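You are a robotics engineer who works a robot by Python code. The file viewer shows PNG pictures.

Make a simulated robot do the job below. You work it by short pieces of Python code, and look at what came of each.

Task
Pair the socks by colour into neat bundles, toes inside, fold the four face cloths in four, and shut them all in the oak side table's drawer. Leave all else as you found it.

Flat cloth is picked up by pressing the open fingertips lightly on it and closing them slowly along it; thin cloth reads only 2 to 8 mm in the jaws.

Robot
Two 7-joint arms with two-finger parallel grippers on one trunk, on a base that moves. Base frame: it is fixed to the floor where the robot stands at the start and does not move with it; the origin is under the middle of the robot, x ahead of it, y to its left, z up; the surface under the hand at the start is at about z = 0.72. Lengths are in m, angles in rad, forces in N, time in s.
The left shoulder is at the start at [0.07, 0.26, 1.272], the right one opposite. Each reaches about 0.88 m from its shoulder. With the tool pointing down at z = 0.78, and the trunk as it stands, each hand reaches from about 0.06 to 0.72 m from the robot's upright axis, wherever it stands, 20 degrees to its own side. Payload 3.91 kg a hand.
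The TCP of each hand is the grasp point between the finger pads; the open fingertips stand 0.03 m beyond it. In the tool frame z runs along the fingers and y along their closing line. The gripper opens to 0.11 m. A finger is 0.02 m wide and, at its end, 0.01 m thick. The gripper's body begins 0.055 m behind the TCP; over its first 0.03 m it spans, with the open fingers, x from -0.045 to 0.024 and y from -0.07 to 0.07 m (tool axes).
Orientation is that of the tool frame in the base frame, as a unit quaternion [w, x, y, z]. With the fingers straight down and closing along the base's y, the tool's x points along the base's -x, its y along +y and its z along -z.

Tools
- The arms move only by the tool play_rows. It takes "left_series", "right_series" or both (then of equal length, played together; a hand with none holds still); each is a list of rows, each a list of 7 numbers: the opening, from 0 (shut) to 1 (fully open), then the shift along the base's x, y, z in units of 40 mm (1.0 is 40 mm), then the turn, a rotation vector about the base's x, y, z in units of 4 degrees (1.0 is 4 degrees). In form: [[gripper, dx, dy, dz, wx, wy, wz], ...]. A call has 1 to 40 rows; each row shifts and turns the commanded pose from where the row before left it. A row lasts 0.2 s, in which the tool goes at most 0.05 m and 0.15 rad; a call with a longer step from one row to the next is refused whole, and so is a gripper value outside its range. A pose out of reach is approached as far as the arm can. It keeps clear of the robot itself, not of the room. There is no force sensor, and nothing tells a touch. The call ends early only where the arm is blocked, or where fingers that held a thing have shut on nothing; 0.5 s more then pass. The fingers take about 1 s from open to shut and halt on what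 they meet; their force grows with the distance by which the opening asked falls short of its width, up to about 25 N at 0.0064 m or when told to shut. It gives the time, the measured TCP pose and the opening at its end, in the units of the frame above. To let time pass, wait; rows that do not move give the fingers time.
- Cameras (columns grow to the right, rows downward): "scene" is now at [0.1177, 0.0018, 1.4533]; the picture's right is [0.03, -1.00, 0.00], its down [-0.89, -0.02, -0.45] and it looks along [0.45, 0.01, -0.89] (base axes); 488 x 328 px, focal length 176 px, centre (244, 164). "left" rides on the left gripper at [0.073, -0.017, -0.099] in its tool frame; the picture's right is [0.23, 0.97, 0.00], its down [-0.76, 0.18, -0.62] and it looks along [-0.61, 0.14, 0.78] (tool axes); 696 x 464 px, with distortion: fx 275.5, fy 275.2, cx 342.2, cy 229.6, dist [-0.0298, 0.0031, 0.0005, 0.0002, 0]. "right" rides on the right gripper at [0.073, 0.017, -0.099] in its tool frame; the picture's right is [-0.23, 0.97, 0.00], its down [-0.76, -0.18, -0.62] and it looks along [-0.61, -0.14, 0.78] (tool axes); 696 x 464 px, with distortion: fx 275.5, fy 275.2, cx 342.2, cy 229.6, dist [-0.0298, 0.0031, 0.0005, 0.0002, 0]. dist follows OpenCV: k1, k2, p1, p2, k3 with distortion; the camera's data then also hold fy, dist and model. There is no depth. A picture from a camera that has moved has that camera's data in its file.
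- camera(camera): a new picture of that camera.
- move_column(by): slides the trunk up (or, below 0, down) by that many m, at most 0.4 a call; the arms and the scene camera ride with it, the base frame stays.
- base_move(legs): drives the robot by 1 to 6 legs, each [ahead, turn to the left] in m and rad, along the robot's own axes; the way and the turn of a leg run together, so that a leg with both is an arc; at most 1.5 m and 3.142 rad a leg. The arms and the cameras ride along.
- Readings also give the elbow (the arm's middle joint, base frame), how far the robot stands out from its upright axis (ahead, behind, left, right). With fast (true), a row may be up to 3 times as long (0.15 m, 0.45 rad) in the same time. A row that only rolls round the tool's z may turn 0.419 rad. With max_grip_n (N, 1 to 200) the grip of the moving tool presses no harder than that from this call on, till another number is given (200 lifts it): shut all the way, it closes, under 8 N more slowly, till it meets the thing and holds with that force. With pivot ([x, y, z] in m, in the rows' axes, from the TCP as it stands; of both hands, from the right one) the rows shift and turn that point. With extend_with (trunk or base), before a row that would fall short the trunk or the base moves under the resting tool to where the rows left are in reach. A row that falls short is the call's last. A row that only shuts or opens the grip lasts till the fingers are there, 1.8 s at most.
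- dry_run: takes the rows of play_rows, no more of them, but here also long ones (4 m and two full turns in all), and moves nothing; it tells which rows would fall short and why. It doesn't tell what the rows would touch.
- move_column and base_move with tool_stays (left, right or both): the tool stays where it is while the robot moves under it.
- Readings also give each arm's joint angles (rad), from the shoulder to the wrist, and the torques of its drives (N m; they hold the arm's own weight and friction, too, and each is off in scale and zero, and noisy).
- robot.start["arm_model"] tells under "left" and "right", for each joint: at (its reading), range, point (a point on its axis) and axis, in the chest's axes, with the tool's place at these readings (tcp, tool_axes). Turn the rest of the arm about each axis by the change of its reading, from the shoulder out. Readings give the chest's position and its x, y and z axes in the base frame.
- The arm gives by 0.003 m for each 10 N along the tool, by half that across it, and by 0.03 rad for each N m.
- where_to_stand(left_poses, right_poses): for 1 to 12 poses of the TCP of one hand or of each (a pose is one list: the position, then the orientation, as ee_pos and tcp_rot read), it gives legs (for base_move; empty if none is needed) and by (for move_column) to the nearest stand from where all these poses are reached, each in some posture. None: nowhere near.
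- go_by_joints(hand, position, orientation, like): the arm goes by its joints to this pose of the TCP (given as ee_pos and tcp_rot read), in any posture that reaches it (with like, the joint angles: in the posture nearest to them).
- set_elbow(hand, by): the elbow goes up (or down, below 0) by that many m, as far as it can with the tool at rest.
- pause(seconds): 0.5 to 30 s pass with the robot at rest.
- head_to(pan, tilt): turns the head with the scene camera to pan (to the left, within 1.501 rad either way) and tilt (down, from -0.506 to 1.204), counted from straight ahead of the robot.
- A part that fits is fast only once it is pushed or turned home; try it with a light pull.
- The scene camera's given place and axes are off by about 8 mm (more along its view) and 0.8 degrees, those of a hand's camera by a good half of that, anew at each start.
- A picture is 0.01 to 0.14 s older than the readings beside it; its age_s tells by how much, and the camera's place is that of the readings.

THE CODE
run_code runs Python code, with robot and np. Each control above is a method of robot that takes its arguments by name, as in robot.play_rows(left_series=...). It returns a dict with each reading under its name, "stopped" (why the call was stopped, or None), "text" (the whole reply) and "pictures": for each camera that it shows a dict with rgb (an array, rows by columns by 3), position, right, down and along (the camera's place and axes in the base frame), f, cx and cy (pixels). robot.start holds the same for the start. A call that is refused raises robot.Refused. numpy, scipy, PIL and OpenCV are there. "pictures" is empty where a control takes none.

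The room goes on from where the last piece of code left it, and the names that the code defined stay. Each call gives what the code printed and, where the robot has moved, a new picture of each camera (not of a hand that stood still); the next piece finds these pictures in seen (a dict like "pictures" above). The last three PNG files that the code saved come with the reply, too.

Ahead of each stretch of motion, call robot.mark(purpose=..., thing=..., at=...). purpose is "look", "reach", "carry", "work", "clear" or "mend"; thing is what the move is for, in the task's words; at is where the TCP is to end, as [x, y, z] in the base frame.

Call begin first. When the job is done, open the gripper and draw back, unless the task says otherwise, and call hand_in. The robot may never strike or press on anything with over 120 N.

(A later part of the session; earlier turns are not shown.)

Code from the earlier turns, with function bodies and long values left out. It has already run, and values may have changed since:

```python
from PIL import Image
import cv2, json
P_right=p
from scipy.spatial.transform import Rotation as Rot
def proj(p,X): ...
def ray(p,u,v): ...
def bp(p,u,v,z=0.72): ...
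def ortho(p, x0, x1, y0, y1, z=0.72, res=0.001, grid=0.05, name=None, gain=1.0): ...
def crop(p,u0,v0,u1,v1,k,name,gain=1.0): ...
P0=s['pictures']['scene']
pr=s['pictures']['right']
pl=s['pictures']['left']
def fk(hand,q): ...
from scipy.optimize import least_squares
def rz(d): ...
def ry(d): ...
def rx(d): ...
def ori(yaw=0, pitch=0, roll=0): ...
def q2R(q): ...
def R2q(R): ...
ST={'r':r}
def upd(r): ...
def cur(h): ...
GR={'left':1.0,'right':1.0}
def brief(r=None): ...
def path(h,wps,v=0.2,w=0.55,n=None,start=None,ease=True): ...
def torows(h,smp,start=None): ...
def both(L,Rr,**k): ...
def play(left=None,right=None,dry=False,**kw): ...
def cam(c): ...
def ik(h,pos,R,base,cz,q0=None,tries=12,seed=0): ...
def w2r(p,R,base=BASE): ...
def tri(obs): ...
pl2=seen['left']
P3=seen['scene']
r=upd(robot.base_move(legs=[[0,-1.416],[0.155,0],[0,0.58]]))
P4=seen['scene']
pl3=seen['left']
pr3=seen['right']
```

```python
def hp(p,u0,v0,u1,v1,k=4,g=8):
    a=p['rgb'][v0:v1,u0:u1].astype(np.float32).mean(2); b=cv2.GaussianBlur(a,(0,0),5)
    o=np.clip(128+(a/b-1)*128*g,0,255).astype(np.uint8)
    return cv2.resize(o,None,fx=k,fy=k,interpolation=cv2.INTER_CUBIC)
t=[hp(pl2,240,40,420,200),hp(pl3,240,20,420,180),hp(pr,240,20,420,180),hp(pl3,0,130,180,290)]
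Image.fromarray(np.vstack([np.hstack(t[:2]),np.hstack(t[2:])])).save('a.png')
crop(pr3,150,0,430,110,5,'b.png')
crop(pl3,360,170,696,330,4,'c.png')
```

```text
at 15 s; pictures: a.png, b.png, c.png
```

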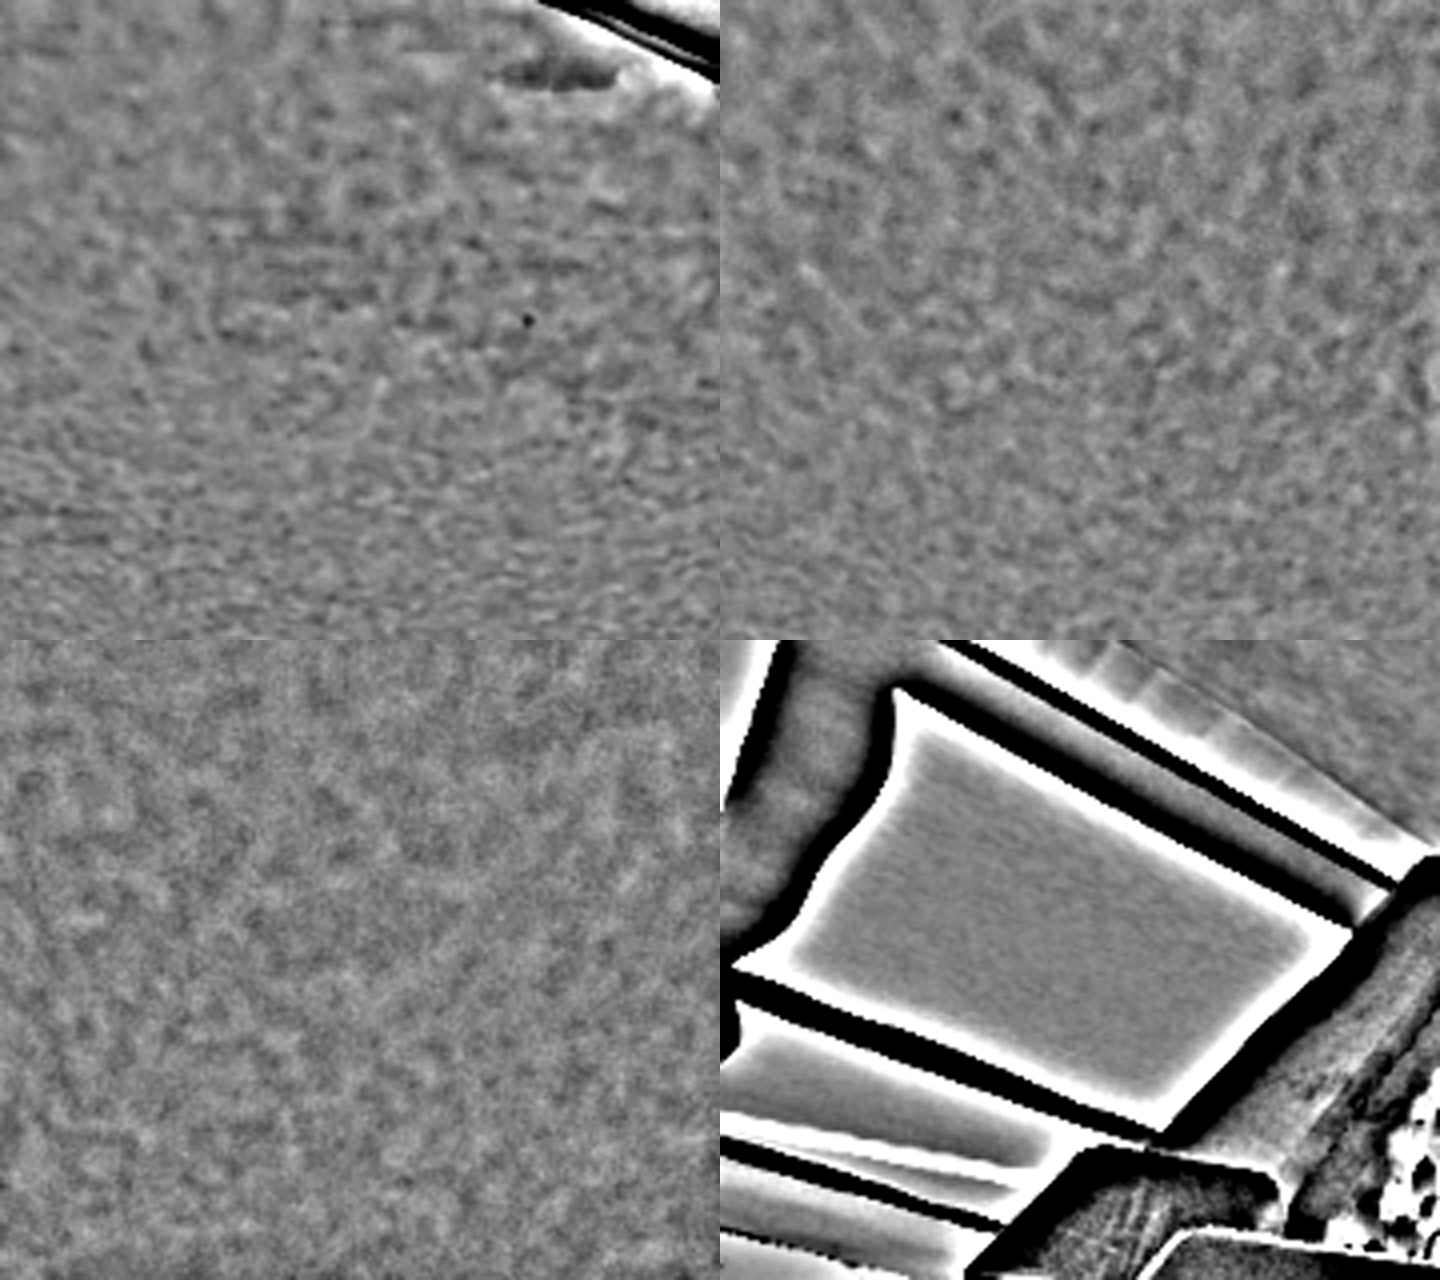

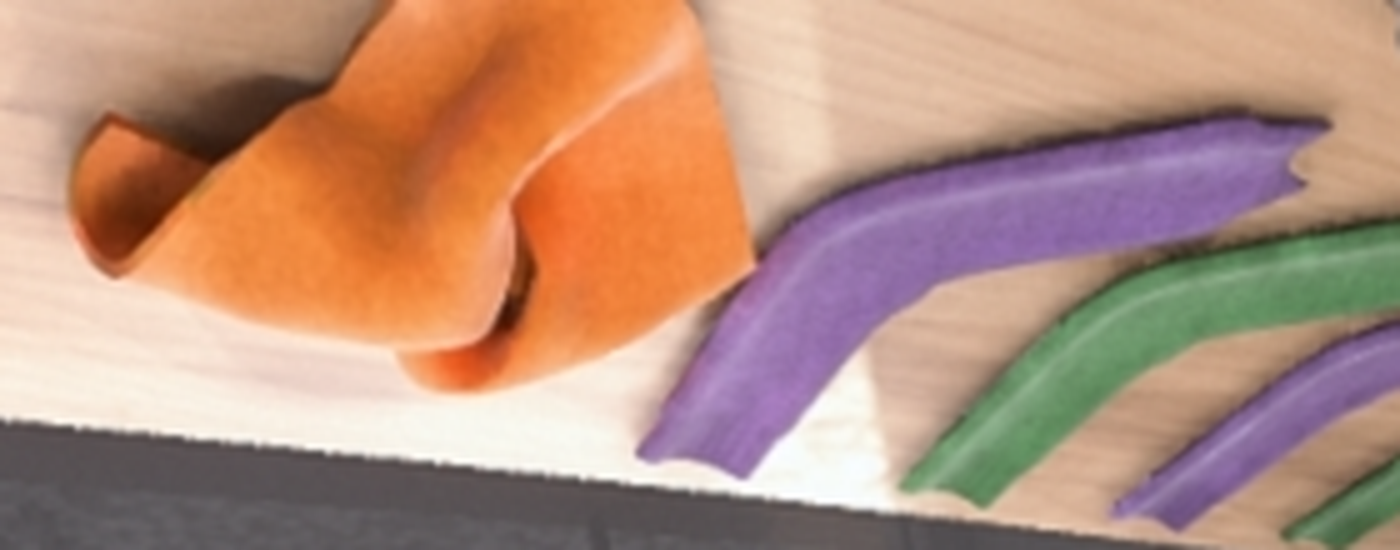

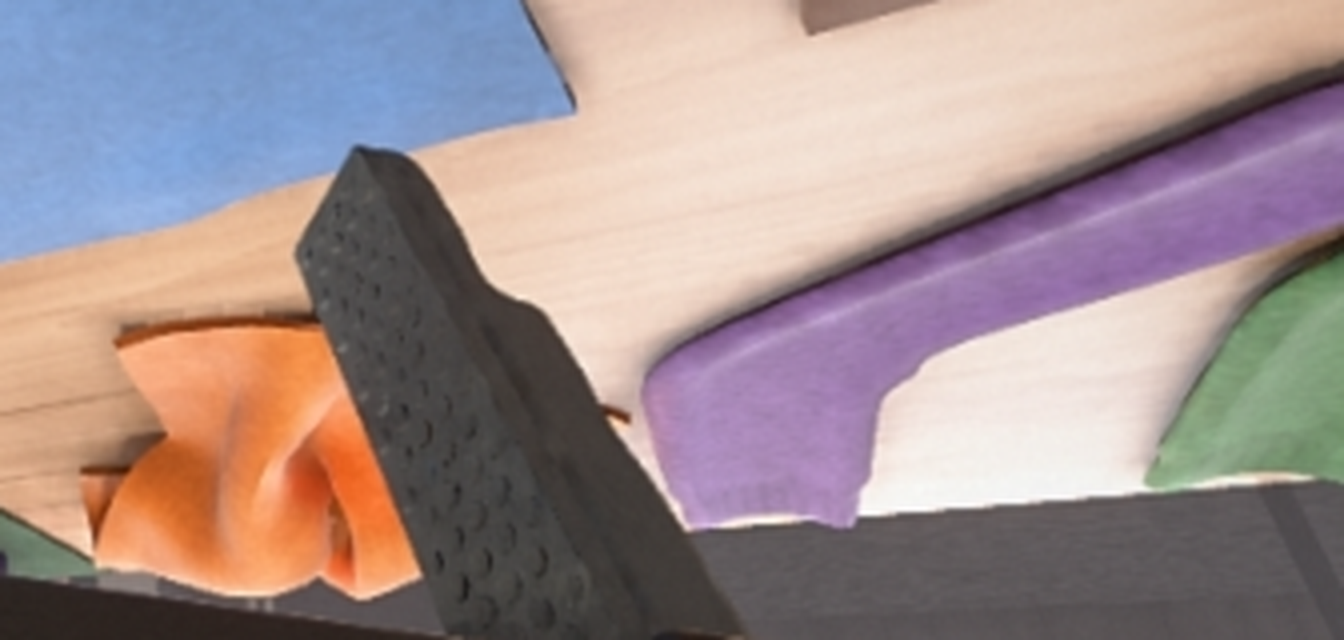

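```python
print('bar left',tri([(P0,622/3,125/3),(pr3,415,187),(P_right,128/3,476/3)]))
print('bar right',tri([(P0,1150/3,137/3),(pr3,114,219),(P_right,640/3,279/3)]))
print('blue far-left',tri([(P0,907/3,433/3),(pl3,504,197.5)]))
print('orange corner',tri([(pr3,301,53),(pl3,517.5,274.5)]))
print('P2 cuff L ear',tri([(pr3,299,95.5),(pl3,573,301.5)]))
print('P2 toe ear',tri([(pr3,416,25.3),(pl2,76,272)]))
crop(pl2,0,190,400,320,4,'a.png')
```

```text
bar left (array([0.99967629, 0.20040277, 0.96628411]), [array([-0.3,  1.4]), array([-0.7,  1.5]), array([ 0. , -0.1])])
bar right (array([ 0.97053839, -0.60694918,  0.97383536]), [array([-1.4,  2.1]), array([-1.1,  2. ]), array([-0.3, -0.8])])
blue far-left (array([ 0.58570688, -0.26216078,  0.74273757]), [array([-0.7,  0.4]), array([-3.2,  3.4])])
orange corner (array([ 0.77287032, -0.27783257,  0.73537058]), [array([0.2, 0.5]), array([-0.5, -0.6])])
P2 cuff L ear (array([ 0.90685451, -0.22418527,  0.73949983]), [array([0.4, 0.8]), array([-1.1, -1. ])])
P2 toe ear (array([ 0.67664448, -0.08205997,  0.75226899]), [array([ 1.3, 24.9]), array([ -5.6, -29.8])])
at 15 s; pictures: a.png
```

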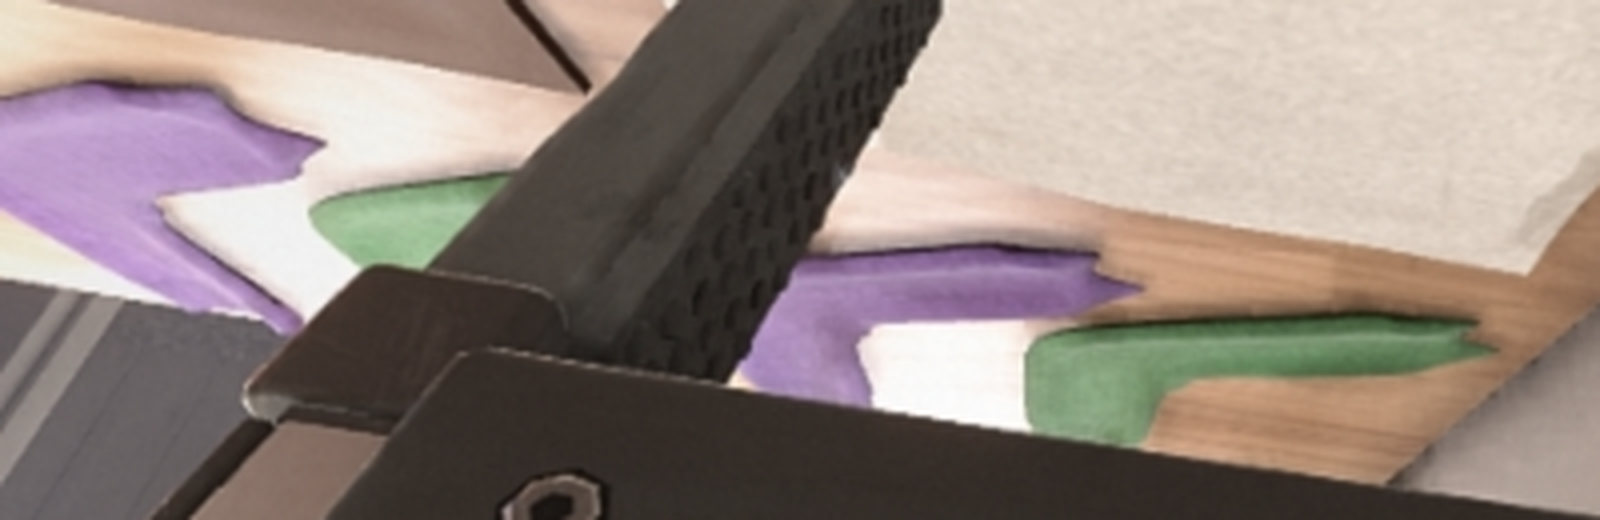

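```python
wp=[([0.55,-0.20,0.93],ori(-10,25)),([0.76,0.0,1.04],ori(90,0,-28))]
L=path('left',wp,w=0.65)
d=play(L,dry=True)
if 'every row' in d['text']:
    robot.mark(purpose="reach",thing="purple sock",at=[0.76,0.0,1.04])
    play(L); 
    r=upd(robot.head_to(pan=0.75,tilt=0.85)); brief()
```

```text
dry: [23] left hand would fall short: row 13, 14, 15, 16, 17, 18, 19, 21 (row 13: joint 5, 6 at its end (1 is at the shoulder); short by 0.021 m and 0.105 rad; another posture of the arm reaches the last pose; with extend_with the robot looks for a place from which the rows are in reach)
at 15 s; pictures: scene
```

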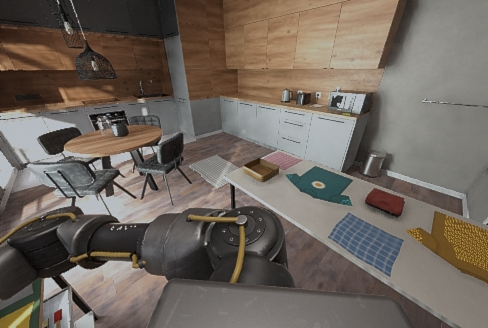

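```python
def lean(yaw,ang,dirn):
    # tool with given yaw, fingers leaning by ang toward world azimuth dirn
    a=np.array([np.sin(np.radians(dirn)),-np.cos(np.radians(dirn)),0])
    return Rot.from_rotvec(a*np.radians(ang)).as_matrix()@ori(yaw)
print(lean(90,30,0)[:,2])
def bs():
    r=ST['r']; return r['robot x, y, heading'],r['chest position'][2]
def track(h,smp,cz=None,base=None,q=None,show=4):
    b,c=bs(); b=base or b; c=cz or c; q=np.array(ST['r'][h+'_joint angles']) if q is None else q
    for i,(p,R,g) in enumerate(smp):
        o=ik(h,p,R,b,c,q0=q,tries=1)
        if o:
            q=o[0][0]
            if i%show==0 or i==len(smp)-1: print(i,p.round(3),q.round(2),o[0][1][3].round(2))
        else: print(i,p.round(3),'fail')
    return q
for wp in ([([0.58,-0.20,0.90],lean(0,30,-35)),([0.78,0.02,1.02],lean(90,35,0))],
           [([0.58,-0.20,0.90],lean(0,35,-35)),([0.80,0.02,1.03],lean(90,40,0))],
           [([0.62,-0.17,0.90],lean(10,25,-30)),([0.80,0.02,1.02],lean(90,25,0))]):
    L=path('left',wp,w=0.65); play(L,dry=True)
track('left',L)
```

```text
[ 0.5        0.        -0.8660254]
dry: [22] every row is in reach
dry: [22] every row is in reach
dry: [22] every row is in reach
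0 [ 0.462 -0.31   0.823] [-0.15  0.12 -0.18  2.18  0.06 -1.64  0.2 ] [0.28 0.   0.9 ]
4 [ 0.536 -0.247  0.856] [-0.13  0.05  0.11  2.26  0.28 -1.71  0.14] [ 0.27 -0.01  0.89]
8 [ 0.611 -0.179  0.895] [-0.03  0.11  0.35  2.25  0.43 -1.85  0.26] [ 0.32 -0.02  0.9 ]
12 [ 0.679 -0.112  0.935] [ 0.06  0.24  0.52  2.18  0.52 -1.94  0.51] [ 0.38 -0.01  0.91]
14 [ 0.711 -0.079  0.955] fail
15 [ 0.727 -0.062  0.966] fail
16 [ 0.742 -0.046  0.977] fail
17 [ 0.757 -0.029  0.987] fail
18 [ 0.772 -0.013  0.998] fail
19 [0.786 0.004 1.009] fail
20 [0.796 0.015 1.017] fail
21 [0.8  0.02 1.02] fail
at 15 s; pictures: scene
```

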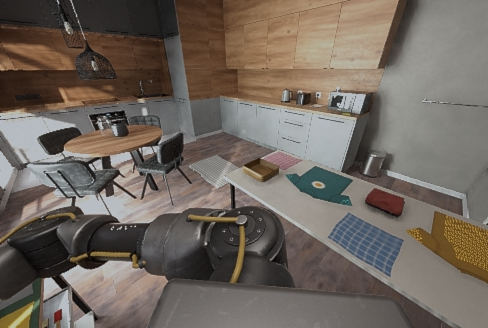

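```python
L=path('left',[([0.58,-0.20,0.90],lean(0,30,-35)),([0.79,0.02,1.02],lean(90,35,0))],w=0.65)
robot.mark(purpose="reach",thing="purple sock",at=[0.79,0.02,1.02])
play(L)
r=upd(robot.head_to(pan=0.6,tilt=0.85)); brief()
```

```text
left err mm [0.3 0.3 0. ] deg 0.3
t 22.1 stopped None base [0.0216, -0.1586, -0.867] chest z 1.2717
left [0.7901, 0.0201, 1.02] z [ 0.576 -0.    -0.818] y [-0.818 -0.003 -0.576] gap 0.1099 
   q [0.171, 0.517, 0.733, 1.974, 0.642, -1.895, 1.122] tq [8.45, 15.96, 2.38, 5.27, -0.21, 0.44, -0.03] elb [0.471, 0.032, 0.962]
right [0.4542, -0.4597, 1.06] z [ 0.599  0.511 -0.616] y [-0.648  0.762  0.002] gap 0.1099 
   q [1.398, 0.192, -1.459, 1.621, -0.763, 0.007, 1.354] tq [20.1, 0.69, 10.66, 2.63, 1.71, -0.1, -0.04] elb [0.08, -0.691, 1.21]
at 22 s; pictures: scene, left
```

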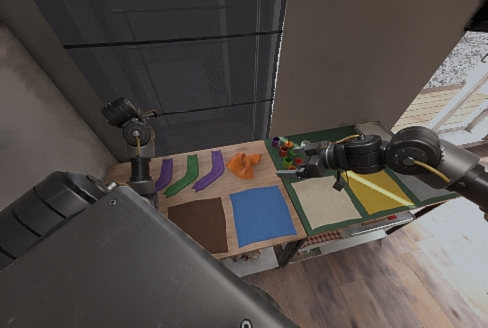

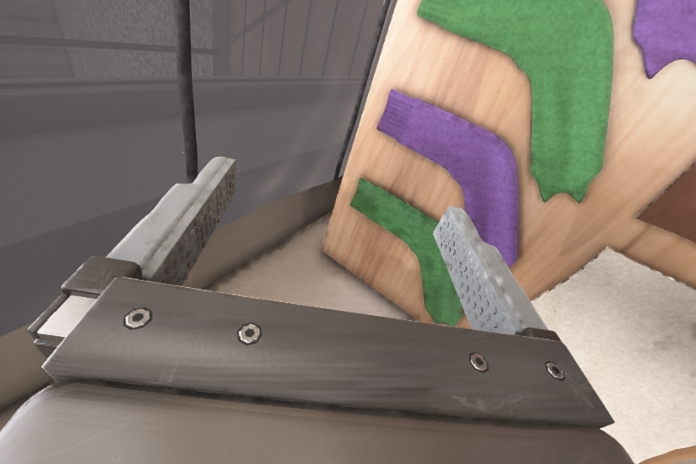

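```python
pl4=seen['left']; P5=seen['scene']
ortho(pl4,0.55,1.0,-0.25,0.42,z=0.728,name='a.png',res=0.0005)
ortho(P5,0.25,1.0,-1.45,0.1,z=0.722,name='b.png',gain=1.3)
crop(P5,140,110,460,290,5,'c.png',1.3)
```

```text
at 22 s; pictures: a.png, b.png, c.png
```

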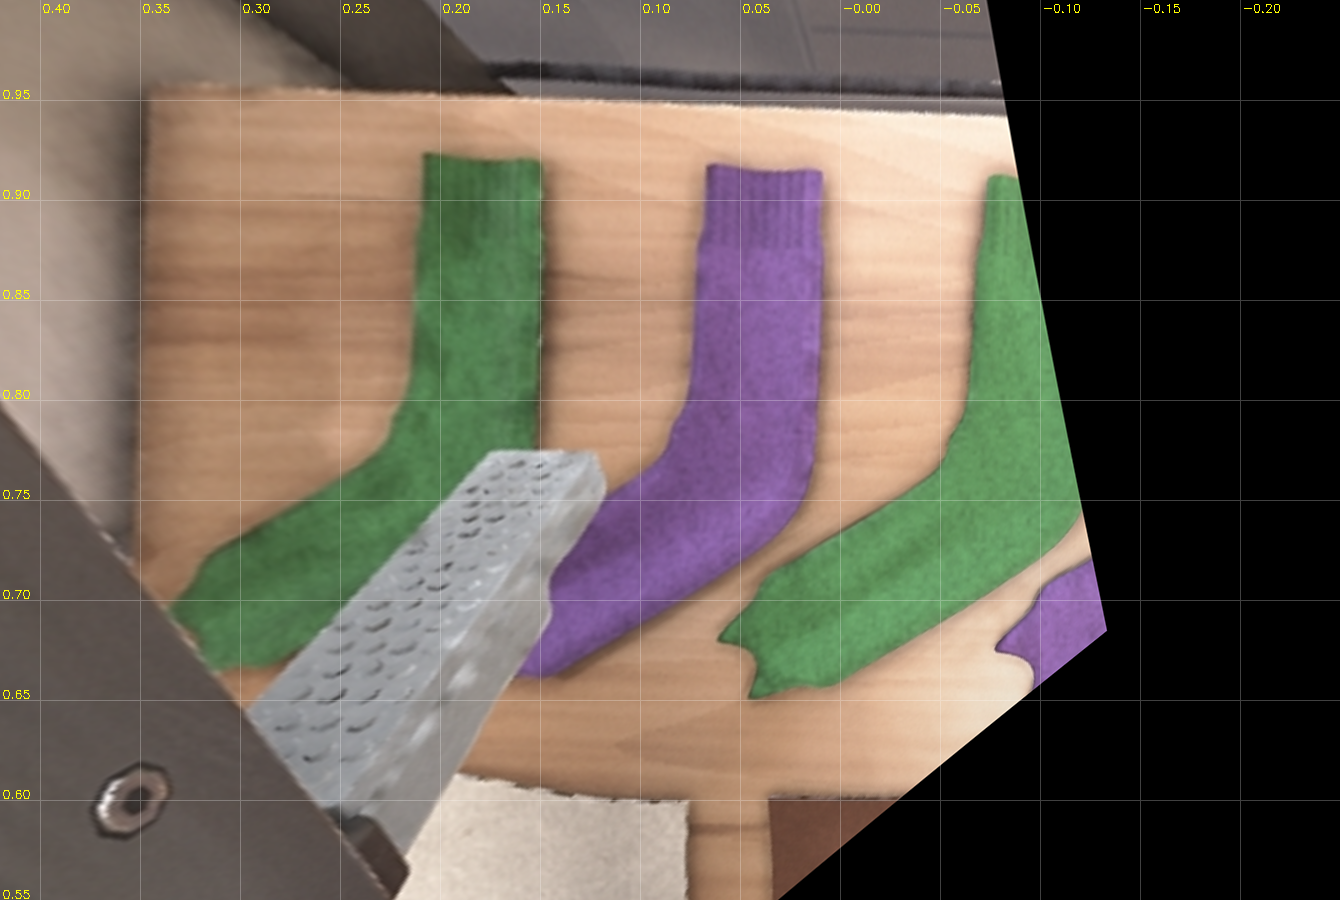

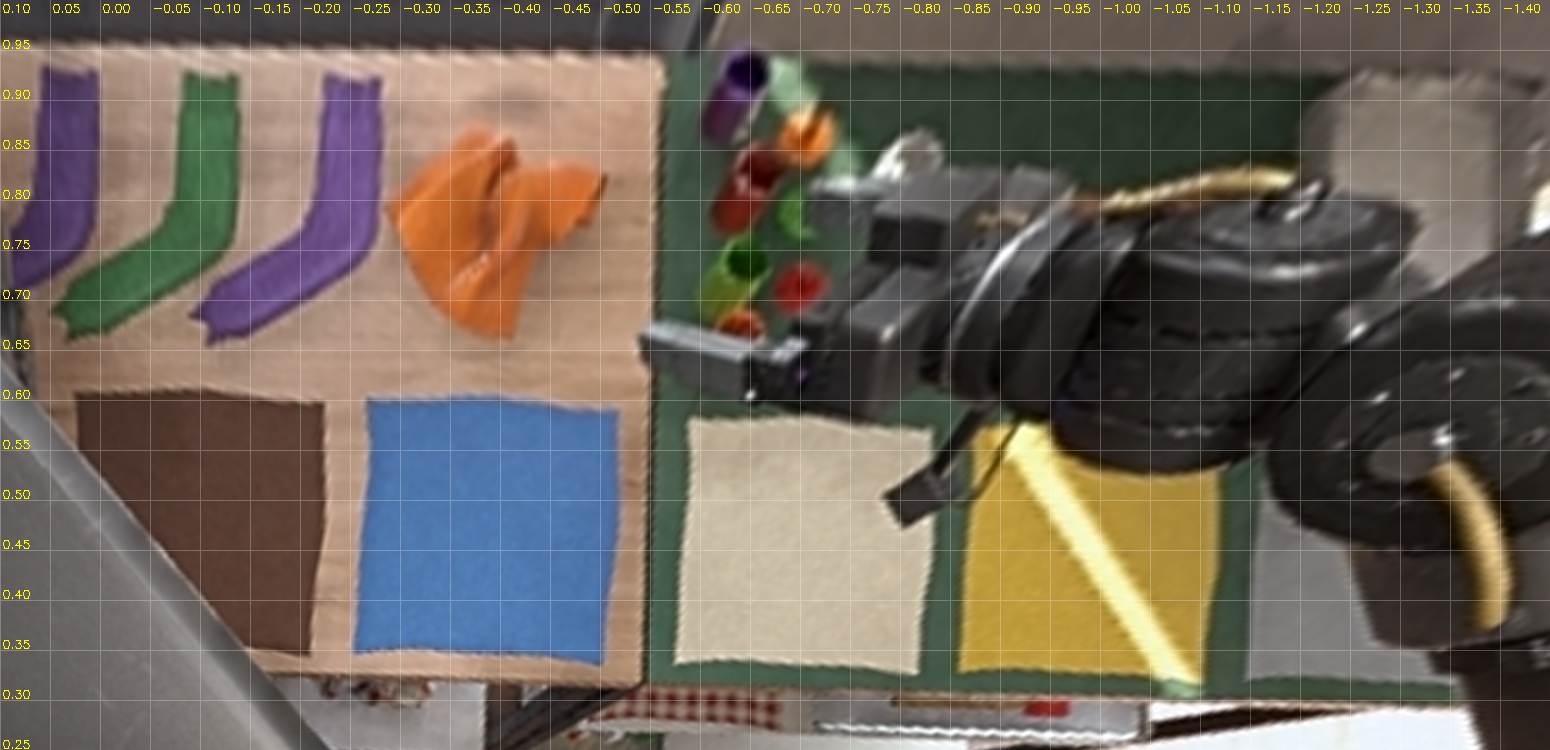

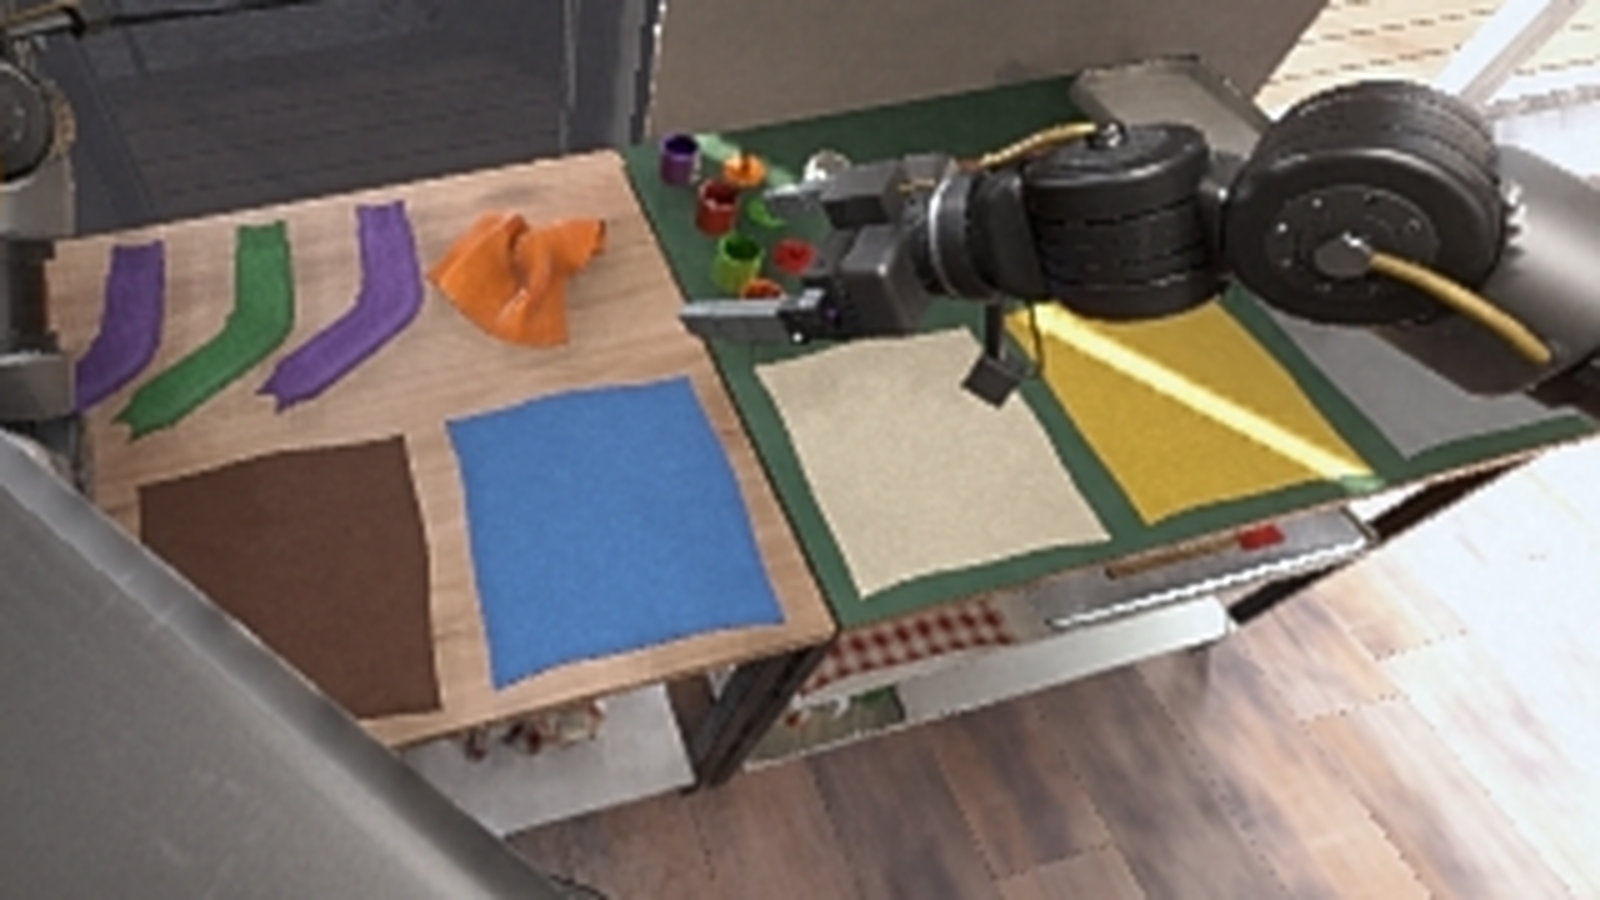

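```python
robot.mark(purpose="reach",thing="purple sock",at=[0.79,0.02,0.85])
r=upd(robot.move_column(by=-0.17)); brief()
```

```text
t 24.8 stopped None base [0.0216, -0.1586, -0.867] chest z 1.1021
left [0.7903, 0.0199, 0.8509] z [ 0.576 -0.    -0.818] y [-0.818 -0.003 -0.576] gap 0.1099 
   q [0.168, 0.524, 0.724, 1.972, 0.661, -1.895, 1.115] tq [8.78, 15.73, 2.32, 5.03, -0.15, 0.6, -0.09] elb [0.472, 0.034, 0.793]
right [0.4542, -0.4596, 0.891] z [ 0.599  0.511 -0.616] y [-0.648  0.762  0.002] gap 0.1099 
   q [1.398, 0.19, -1.457, 1.621, -0.764, 0.007, 1.354] tq [19.84, 0.15, 10.31, 2.4, 1.85, -0.21, -0.11] elb [0.08, -0.691, 1.04]
at 25 s; pictures: scene, right, left
```

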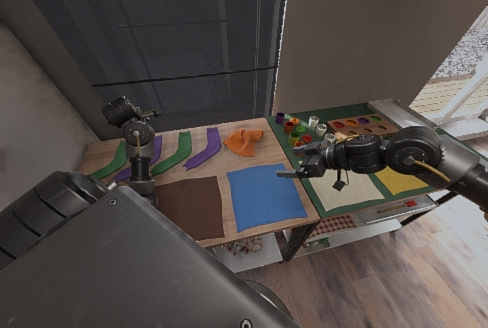

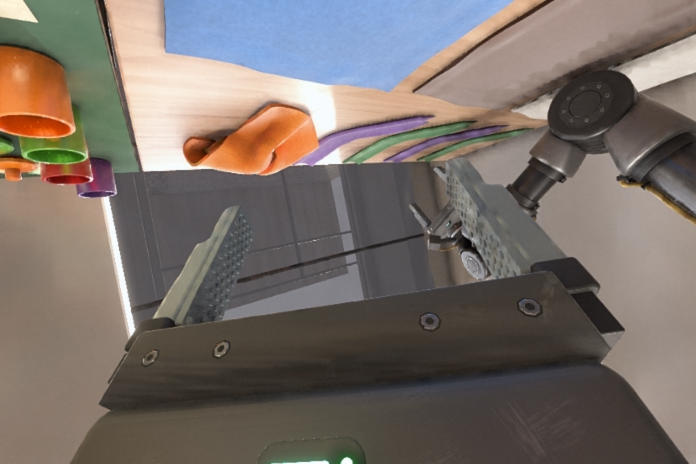

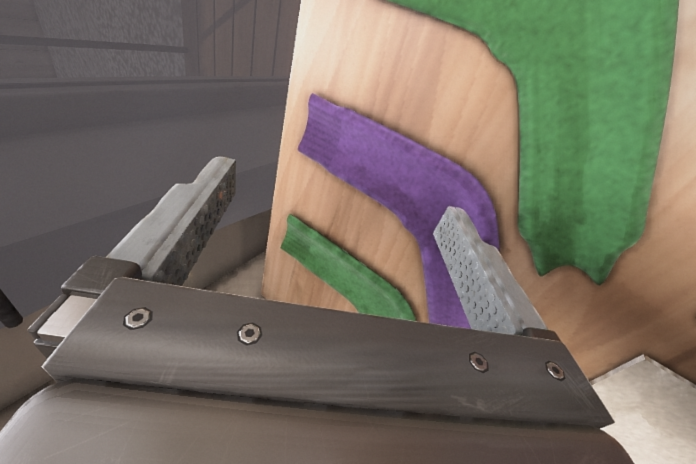

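```python
pl5=seen['left']; pr4=seen['right']; P6=seen['scene']
PICS=dict(P0=P0,P5=P5,P6=P6,Pr=P_right,pl=pl,pl2=pl2,pl3=pl3,pl4=pl4,pl5=pl5,pr=pr,pr3=pr3,pr4=pr4)
OBS=[('W1','pl2',381.5,258.5),('W2','pl4',608,246),('W2','pl5',643,354),('W2','pr',619,241),('W3','pl',61,216),('W4','pl2',556,93.5),
('B1','pl2',146,212),('B1','pl4',637,216),('B2','pl3',562,178),('B2','pr',257,293),('B2','pr4',413,92),
('L1','pl3',504,197.5),('L1','pr4',392,92),('L2','pl3',293,248),('L2','pr4',166,52),('L3','pl3',54,101),
('T1','pl',521,281),('T1','pl2',623,74),('T2','pl4',323,252),
('S1','pl4',391,89),('S2','pl4',377,127),('S1','pl5',312,93),('S2','pl5',298,150),('S3','pl4',359,178),('S4','pl4',349,205),('S3','pl5',289,214),('S4','pl5',281,248),
('S5','pl4',542,202),('S6','pl4',580,203),('S5','pl5',542,276),('S6','pl5',600,284),('S7','pl4',649,79),('S7','pl2',81,226),('S7','pr3',411,37),('O1','pr3',301,53),('O1','pl3',517.5,274.5)]
def montage(obs,name,R=9,k=10,nc=8,pics=None):
    pics=pics or PICS; T=[]
    for n,pn,u,v in obs:
        M=np.array([[k,0,R*k-u*k],[0,k,R*k-v*k]],float)
        t=cv2.warpAffine(pics[pn]['rgb'],M,(2*R*k,2*R*k),flags=cv2.INTER_CUBIC)
        t=np.clip(t.astype(float)*(170/max(60,t.mean()))**0.6,0,255).astype(np.uint8)
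        cv2.drawMarker(t,(R*k,R*k),(255,0,0),cv2.MARKER_CROSS,12,1); cv2.putText(t,n+' '+pn,(2,12),0,0.45,(0,0,0),1); cv2.rectangle(t,(0,0),(2*R*k-1,2*R*k-1),(0,0,0),1); T.append(t)
    while len(T)%nc: T.append(T[0]*0)
    Image.fromarray(np.vstack([np.hstack(T[i:i+nc]) for i in range(0,len(T),nc)])).save(name)
montage(OBS,'a.png')
```

```text
at 25 s; pictures: a.png
```

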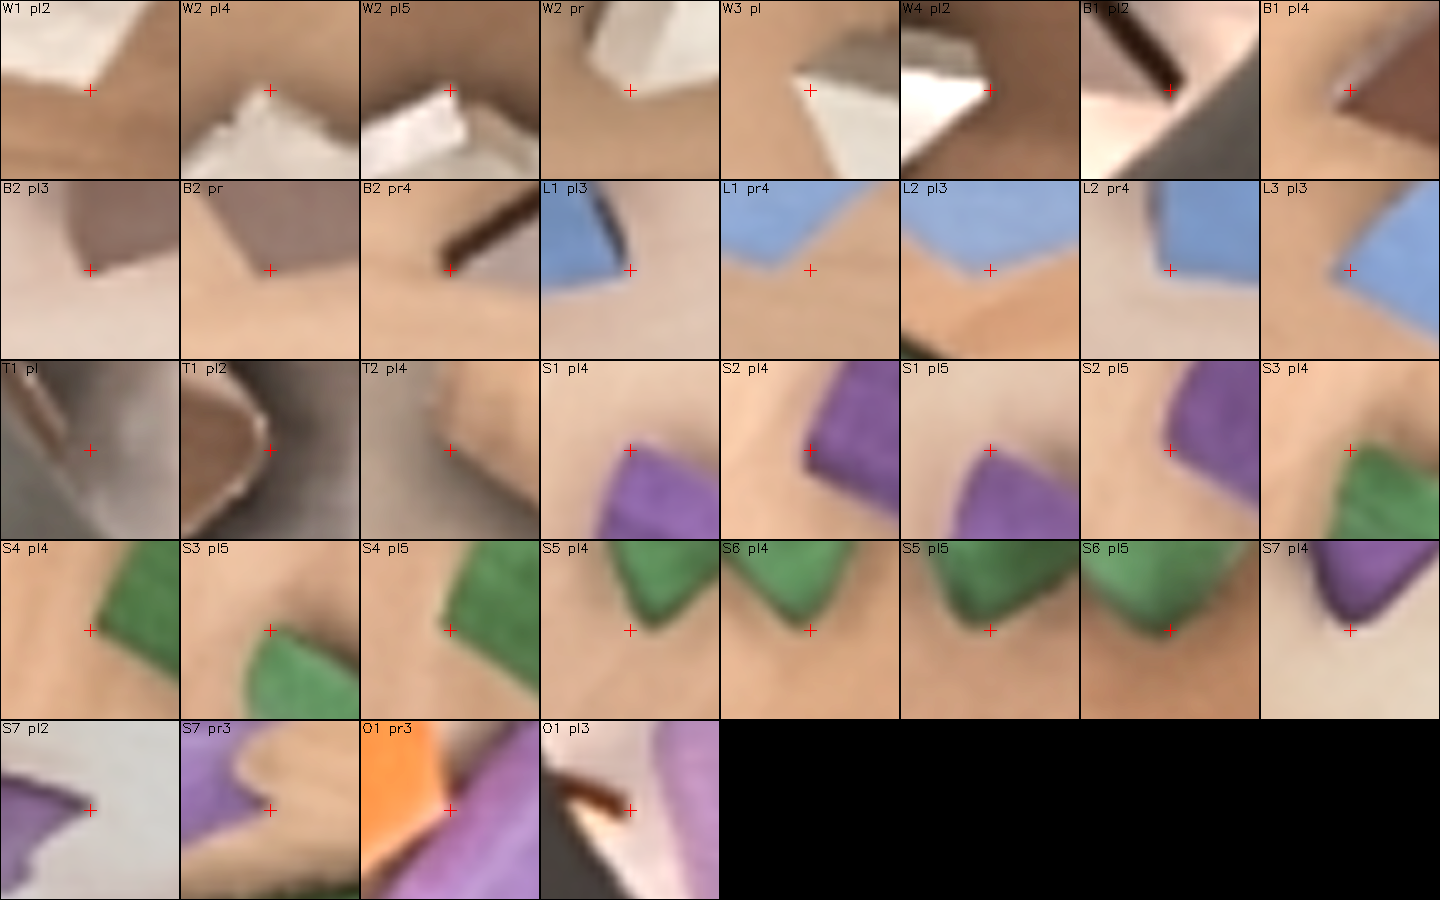

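```python
off=[(0,-.2),(0,2),(1.5,5),(-.8,.4),(-1.7,-1.7),(0,-.5),(0,1.2),(-1.3,1.8),(0,.4),(-1,.8),(-.3,.5),(-.5,.6),(-3.7,-.2),(-1,1.3),(-.8,.6),(-2,.5),None,None,None,
(0,-.7),(-.6,1.7),(0,-.3),(-.3,.5),(.8,-.7),(.5,.3),(.5,-.7),(-.8,0),(2,.3),(-.7,.2),(-1.5,0),(-.3,1),(0,0),(0,-.4),(0,-.2),(0,-.3),(-.8,.8)]
OB=[(n,pn,u+o[0],v+o[1]) for (n,pn,u,v),o in zip(OBS,off) if o is not None]
def fo(pn,z,x1,y1,d,res=0.001):
    return [(n,pn,*proj(PICS[pn],[x1-j*res,y1-i*res,z])[0]) for n,(i,j) in d.items()]
OB+=fo('P0',0.72,1.05,0.45,dict(W1=(132,428),W2=(385,437),W3=(370,695),B1=(428,436),B4=(411,691),B3=(663,702),L1=(722,443),L2=(974,455),L3=(958,710),L4=(704,697)))
OB+=fo('P5',0.722,1.0,0.1,dict(B1=(76,393),B2=(324,402),B3=(310,655),L1=(367,398),L2=(618,411),L3=(603,665),L4=(354,651)))
OB+=fo('Pr',0.72,1.05,-0.1,dict(L1=(168,452),L2=(421,464),L3=(405,717),L4=(154,705)))
CAL={'scene':np.zeros(6),'left':np.zeros(6),'right':np.zeros(6)}
def which(p): return 'scene' if 'dist' not in p else p['_cam']
for k,p in PICS.items(): p['_cam']='scene' if k[0]=='P' else ('left' if k[1]=='l' else 'right')
def corr(p,c,od=None):
    C=np.stack([p['right'],p['down'],p['along']],1); U,_,Vt=np.linalg.svd(C); C=U@Vt
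    C2=C@Rot.from_rotvec(c[3:]).as_matrix(); pos=p['position']+C@c[:3]
    if od is not None:
        Rz=rz(np.degrees(od[2])); o=np.array([0.02,-0.16,0]); pos=Rz@(pos-o)+o+[od[0],od[1],0]; C2=Rz@C2
    q=dict(p); q.update(position=pos,right=C2[:,0],down=C2[:,1],along=C2[:,2]); return q
early={'P0','Pr','pl','pl2','pr'}
names=sorted({o[0] for o in OB})
X0={n:np.mean([bp(PICS[o[1]],o[2],o[3],0.725) for o in OB if o[0]==n],0) for n in names}
def unpack(x):
    c={'scene':x[0:6],'left':x[6:12],'right':x[12:18]}; od=x[18:21]; zc=x[21]; X={n:x[22+3*i:25+3*i] for i,n in enumerate(names)}
    return c,od,zc,X
def resid(x):
    c,od,zc,X=unpack(x); PP={k:corr(p,c[p['_cam']],od if k in early else None) for k,p in PICS.items()}
    r=[(proj(PP[pn],X[n])[0]-[u,v])/(0.4 if pn[0]=='P' else 0.8) for n,pn,u,v in OB]
    r=list(np.concatenate(r))
    r+=list(c['scene']/np.array([.006,.006,.01,.01,.01,.01]))+list(c['left']/np.array([.003,.003,.005,.006,.006,.006]))+list(c['right']/np.array([.003,.003,.005,.006,.006,.006]))+list(od/np.array([.004,.004,.006]))
    r+=[(X[n][2]-zc)/0.0005 for n in names if n[0] in 'WBL']
    return np.array(r)
x0=np.r_[np.zeros(21),0.725,np.concatenate([X0[n] for n in names])]
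so=least_squares(resid,x0,loss='soft_l1',x_scale=0.003)
c,od,zc,X=unpack(so.x); cov=np.linalg.inv(so.jac.T@so.jac)
for k in c: print(k,(c[k][:3]*1000).round(1),np.degrees(c[k][3:]).round(2))
print('od',od,'zc',zc,np.sqrt(cov[21,21]))
for n in names: print(n,X[n].round(4))
print(np.abs(so.fun[:2*len(OB)]).mean(),np.abs(so.fun[:2*len(OB)]).max())
```

```text
scene [-3.2  1.1  3.1] [-0.18 -0.32  0.01]
left [ 0.3 -4.2  1.5] [ 0.09  0.2  -0.47]
right [ 0.3 -5.3 -2.8] [-0.29  0.    0.63]
od [-0.00054996 -0.00204627  0.00273613] zc 0.7256809224116219 0.0019219251401730855
B1 [0.6039 0.0303 0.7253]
B2 [ 0.5936 -0.2174  0.7255]
B3 [ 0.3431 -0.2033  0.7257]
B4 [0.3526 0.0448 0.7257]
L1 [ 0.5978 -0.2592  0.7258]
L2 [ 0.5863 -0.5067  0.7258]
L3 [ 0.3344 -0.4932  0.7258]
L4 [ 0.3473 -0.2457  0.7257]
O1 [ 0.7683 -0.2756  0.732 ]
S1 [0.9187 0.0062 0.7224]
S2 [0.9172 0.0608 0.7316]
S3 [0.9235 0.1484 0.7211]
S4 [0.9221 0.201  0.7306]
S5 [0.6817 0.058  0.7207]
S6 [0.6527 0.0411 0.7227]
S7 [ 0.6785 -0.082   0.723 ]
W1 [0.6095 0.3209 0.7256]
W2 [0.6011 0.0713 0.7259]
W3 [0.3484 0.0853 0.7257]
W4 [0.3585 0.3344 0.7257]
0.24041181753926874 1.074642061283484
at 25 s; pictures: none, as the robot has not moved
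```

```python
CAL=c
def fixp(p,name):
    q=corr(p,CAL[name]); q['_cam']=name; return q
def cam(n): return fixp(robot.camera(camera=n)['pictures'][n],n)
def sn(n): return fixp(seen[n],n)
L=path('left',[([0.86,0.034,0.80],lean(88,10,0),0.55),([0.875,0.037,0.764],ori(88),0.52)],v=0.12)
track('left',L,show=2); d=play(L,dry=True)
if 'every row' in d['text']:
    robot.mark(purpose="reach",thing="purple sock",at=[0.875,0.037,0.755])
    play(L); brief()
```

```text
0 [0.798 0.021 0.849] [ 0.19  0.54  0.73  1.92  0.65 -1.91  1.1 ] [0.48 0.03 0.8 ]
2 [0.835 0.029 0.827] [ 0.34  0.61  0.73  1.62  0.51 -1.96  1.11] [0.52 0.02 0.83]
4 [0.865 0.035 0.791] [ 0.49  0.68  0.69  1.23  0.37 -1.94  1.14] [0.56 0.   0.87]
6 [0.875 0.037 0.764] [ 0.58  0.72  0.66  0.99  0.33 -1.89  1.16] [ 0.58 -0.    0.89]
dry: [7] every row is in reach
left err mm [ 0.5 -0.1 -1. ] deg 0.28
t 26.8 stopped None base [0.0216, -0.1586, -0.867] chest z 1.1021
left [0.8755, 0.0369, 0.763] z [-0.004  0.001 -1.   ] y [-0.999  0.037  0.004] gap 0.0567 
   q [0.593, 0.733, 0.599, 0.96, 0.463, -1.894, 1.056] tq [13.84, 17.5, 0.99, 6.92, 0.11, 0.04, -0.04] elb [0.579, -0.001, 0.893]
right [0.4544, -0.4596, 0.8904] z [ 0.599  0.511 -0.616] y [-0.648  0.762  0.002] gap 0.1099 
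   q [1.396, 0.19, -1.457, 1.621, -0.764, 0.007, 1.354] tq [20.04, 0.47, 10.46, 2.59, 1.76, -0.06, -0.06] elb [0.08, -0.691, 1.04]
at 27 s; pictures: scene, left
```

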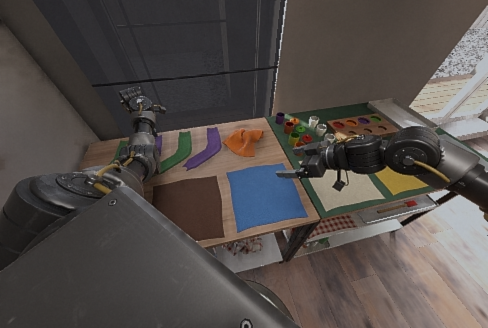

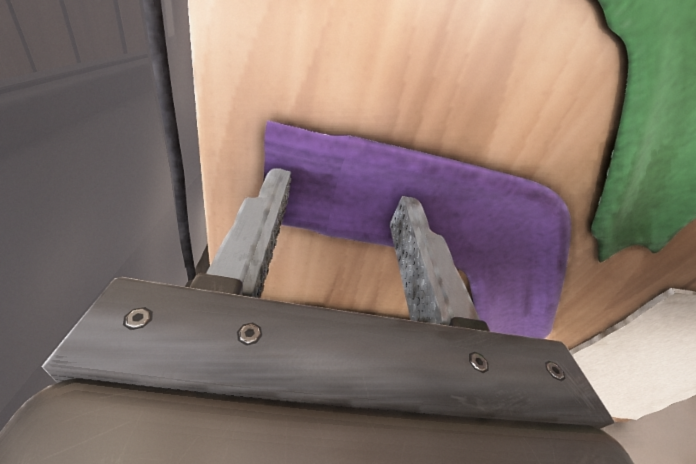

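```python
def tips(h,p):
    P,R=cur(h); g=ST['r'][h+'_finger_gap']/2
    return proj(p,[P+R@np.array([a,b*g,0.03]) for b in (-1,1) for a in (0.01,-0.01)]).round(1)
pl6=sn('left'); print(tips('left',pl6))
def Fest(h,tq0):
    r=ST['r']; q=np.array(r[h+'_joint angles']); t,Rt,pts,ax=fk(h,q); B=rz(np.degrees(r['robot x, y, heading'][2]))
    Jz=np.array([np.cross(ax[i],t-pts[i])[2] for i in range(7)])
    d=np.array(r[h+'_joint torques'])-tq0
    return -float(Jz@d/(Jz@Jz))
def TQ(h): return np.array(ST['r'][h+'_joint torques'])
def step(h,dz,g=None):
    g=GR[h] if g is None else g
    upd(robot.play_rows(**{h+'_series':[[g,0,0,dz/0.04,0,0,0]]})); GR[h]=g
tq0=TQ('left')
for dz in (-0.005,-0.003):
    step('left',dz); print(cur('left')[0],TQ('left'),'F',round(Fest('left',tq0),1))
```

```text
[[289.3 171. ]
 [284.8 204.1]
 [397.7 194.6]
 [385.1 224.1]]
[0.8759 0.0371 0.7583] [14.1  17.64  0.91  6.68 -0.05  0.08 -0.08] F -0.2
[0.8751 0.0374 0.7547] [13.77 17.86  0.76  6.83  0.03 -0.05 -0.03] F -0.3
at 28 s; pictures: scene, left
```

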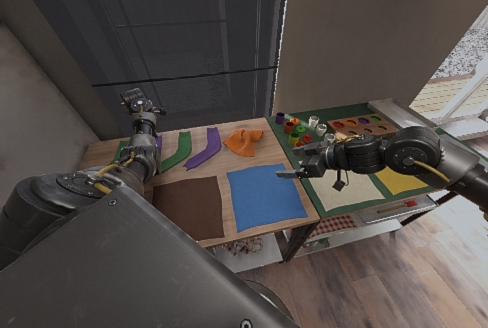

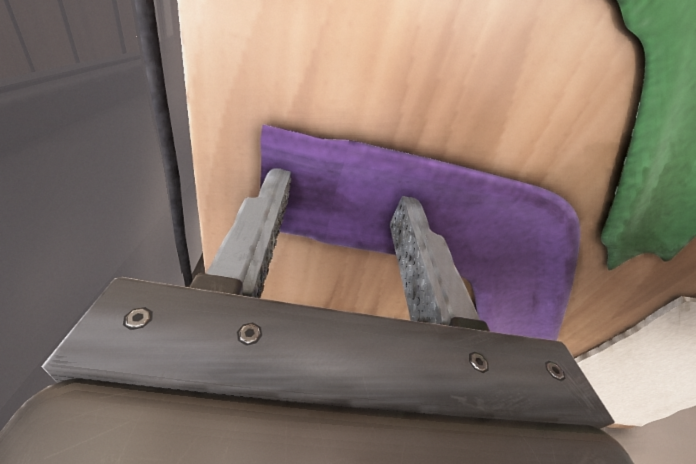

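```python
for i in range(4):
    step('left',-0.002); F=Fest('left',tq0); print(cur('left')[0],TQ('left'),'F',round(F,1))
    if F>1.5: break
```

```text
[0.8753 0.0373 0.7534] [14.45 17.24  0.91  6.4   0.02  0.1   0.03] F 0.2
[0.8753 0.0371 0.7526] [ 1.345e+01  1.625e+01  9.700e-01  5.850e+00 -1.000e-02  2.000e-01
 -8.000e-02] F 2.6
at 29 s; pictures: scene
```

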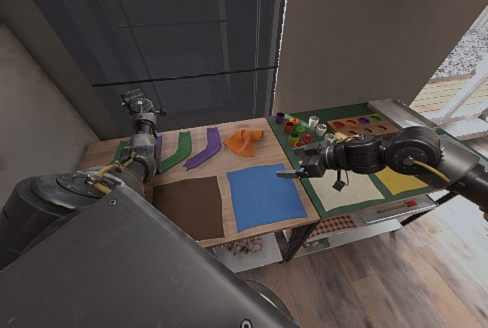

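```python
np.set_printoptions(suppress=True)
def grip(h,g,n=8,dz=0.0,**kw):
    gs=np.linspace(GR[h],g,n+1)[1:]
    if g==0: gs=np.array([x if x>0.125 else 0 for x in gs])
    rows=[[float(x),0,0,dz/0.04/n,0,0,0] for x in gs]
    upd(robot.play_rows(**{h+'_series':rows},**kw)); GR[h]=g
robot.mark(purpose="work",thing="purple sock",at=[0.875,0.037,0.752])
grip('left',0,n=8); brief(); print(Fest('left',tq0))
```

```text
t 33.6 stopped None base [0.0216, -0.1586, -0.867] chest z 1.1021
left [0.8747, 0.0372, 0.7526] z [ 0.     0.003 -1.   ] y [-0.999  0.034  0.   ] gap 0.0041 
   q [0.586, 0.721, 0.613, 0.948, 0.464, -1.864, 1.049] tq [12.94, 16.53, 0.86, 5.95, -0.02, 0.08, -0.04] elb [0.577, -0.003, 0.889]
right [0.454, -0.4597, 0.8905] z [ 0.599  0.512 -0.616] y [-0.65   0.76   0.001] gap 0.1099 
   q [1.396, 0.19, -1.457, 1.621, -0.764, 0.007, 1.354] tq [20.06, 0.82, 10.53, 2.59, 1.77, -0.09, 0.0] elb [0.08, -0.691, 1.04]
2.6162952661782333
at 34 s; pictures: scene, left
```

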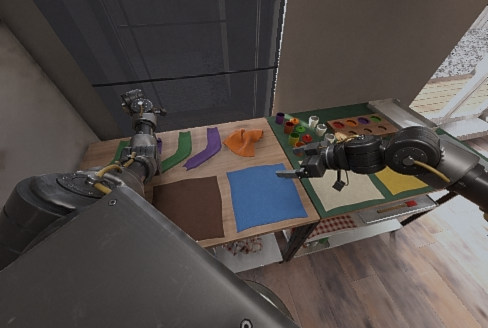

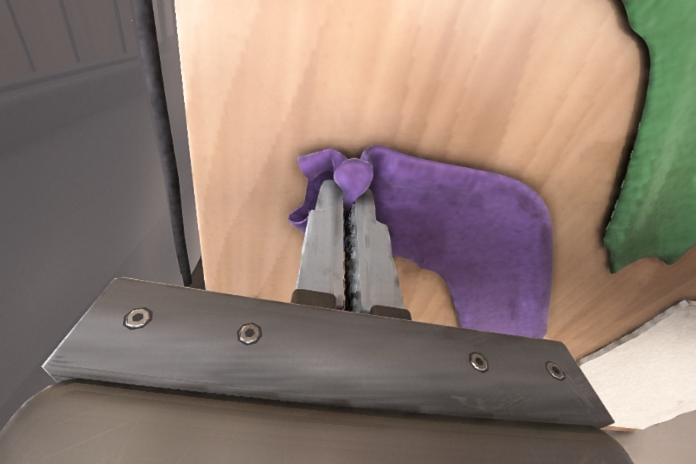

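```python
robot.mark(purpose="carry",thing="purple sock",at=[0.69,-0.17,1.0])
r=upd(robot.move_column(by=0.09,tool_stays='left')); brief()
wp=[([0.85,0.046,0.785],lean(90,8,0)),([0.77,0.075,0.89],lean(95,30,0)),([0.72,0.06,1.0],lean(100,45,0)),([0.70,-0.06,1.015],lean(100,45,-10)),([0.675,-0.165,1.005],lean(100,45,-15))]
L=path('left',wp,v=0.12); track('left',L,show=3); d=play(L,dry=True)
```

```text
t 35.5 stopped None base [0.0216, -0.1586, -0.867] chest z 1.1907
left [0.8747, 0.0371, 0.7525] z [ 0.001  0.001 -1.   ] y [-0.999  0.034 -0.001] gap 0.0041 
   q [0.613, 0.672, 0.723, 0.698, 0.405, -1.573, 1.051] tq [12.64, 14.73, -0.29, 5.89, 0.07, -0.18, -0.09] elb [0.575, -0.018, 0.972]
right [0.4534, -0.4594, 0.9801] z [ 0.599  0.511 -0.616] y [-0.648  0.762  0.002] gap 0.1099 
   q [1.398, 0.192, -1.456, 1.623, -0.766, 0.007, 1.356] tq [20.7, 0.51, 11.01, 2.64, 1.68, -0.06, 0.01] elb [0.08, -0.691, 1.129]
0 [0.871 0.038 0.758] [ 0.57  0.65  0.74  0.79  0.43 -1.61  1.04] [ 0.57 -0.02  0.96]
3 [0.837 0.051 0.802] [ 0.35  0.55  0.81  1.31  0.54 -1.77  1.  ] [ 0.51 -0.    0.91]
6 [0.797 0.069 0.85 ] [ 0.21  0.48  0.89  1.68  0.6  -1.85  0.99] [0.47 0.02 0.88]
9 [0.763 0.075 0.903] [ 0.13  0.44  0.94  1.96  0.63 -1.9   1.02] [0.45 0.03 0.86]
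12 [0.734 0.068 0.972] fail
13 [0.727 0.065 0.989] fail
14 [0.72 0.06 1.  ] fail
15 [0.716 0.051 1.004] fail
16 [0.712 0.034 1.008] fail
17 [0.709 0.011 1.011] fail
18 [ 0.706 -0.015  1.013] fail
19 [ 0.703 -0.04   1.015] fail
20 [ 0.699 -0.063  1.015] fail
21 [ 0.695 -0.083  1.015] fail
22 [ 0.69  -0.104  1.013] fail
23 [ 0.686 -0.125  1.011] fail
24 [ 0.68  -0.145  1.009] fail
25 [ 0.677 -0.159  1.006] fail
26 [ 0.675 -0.165  1.005] fail
dry: [27] every row is in reach
at 36 s; pictures: scene, right
```

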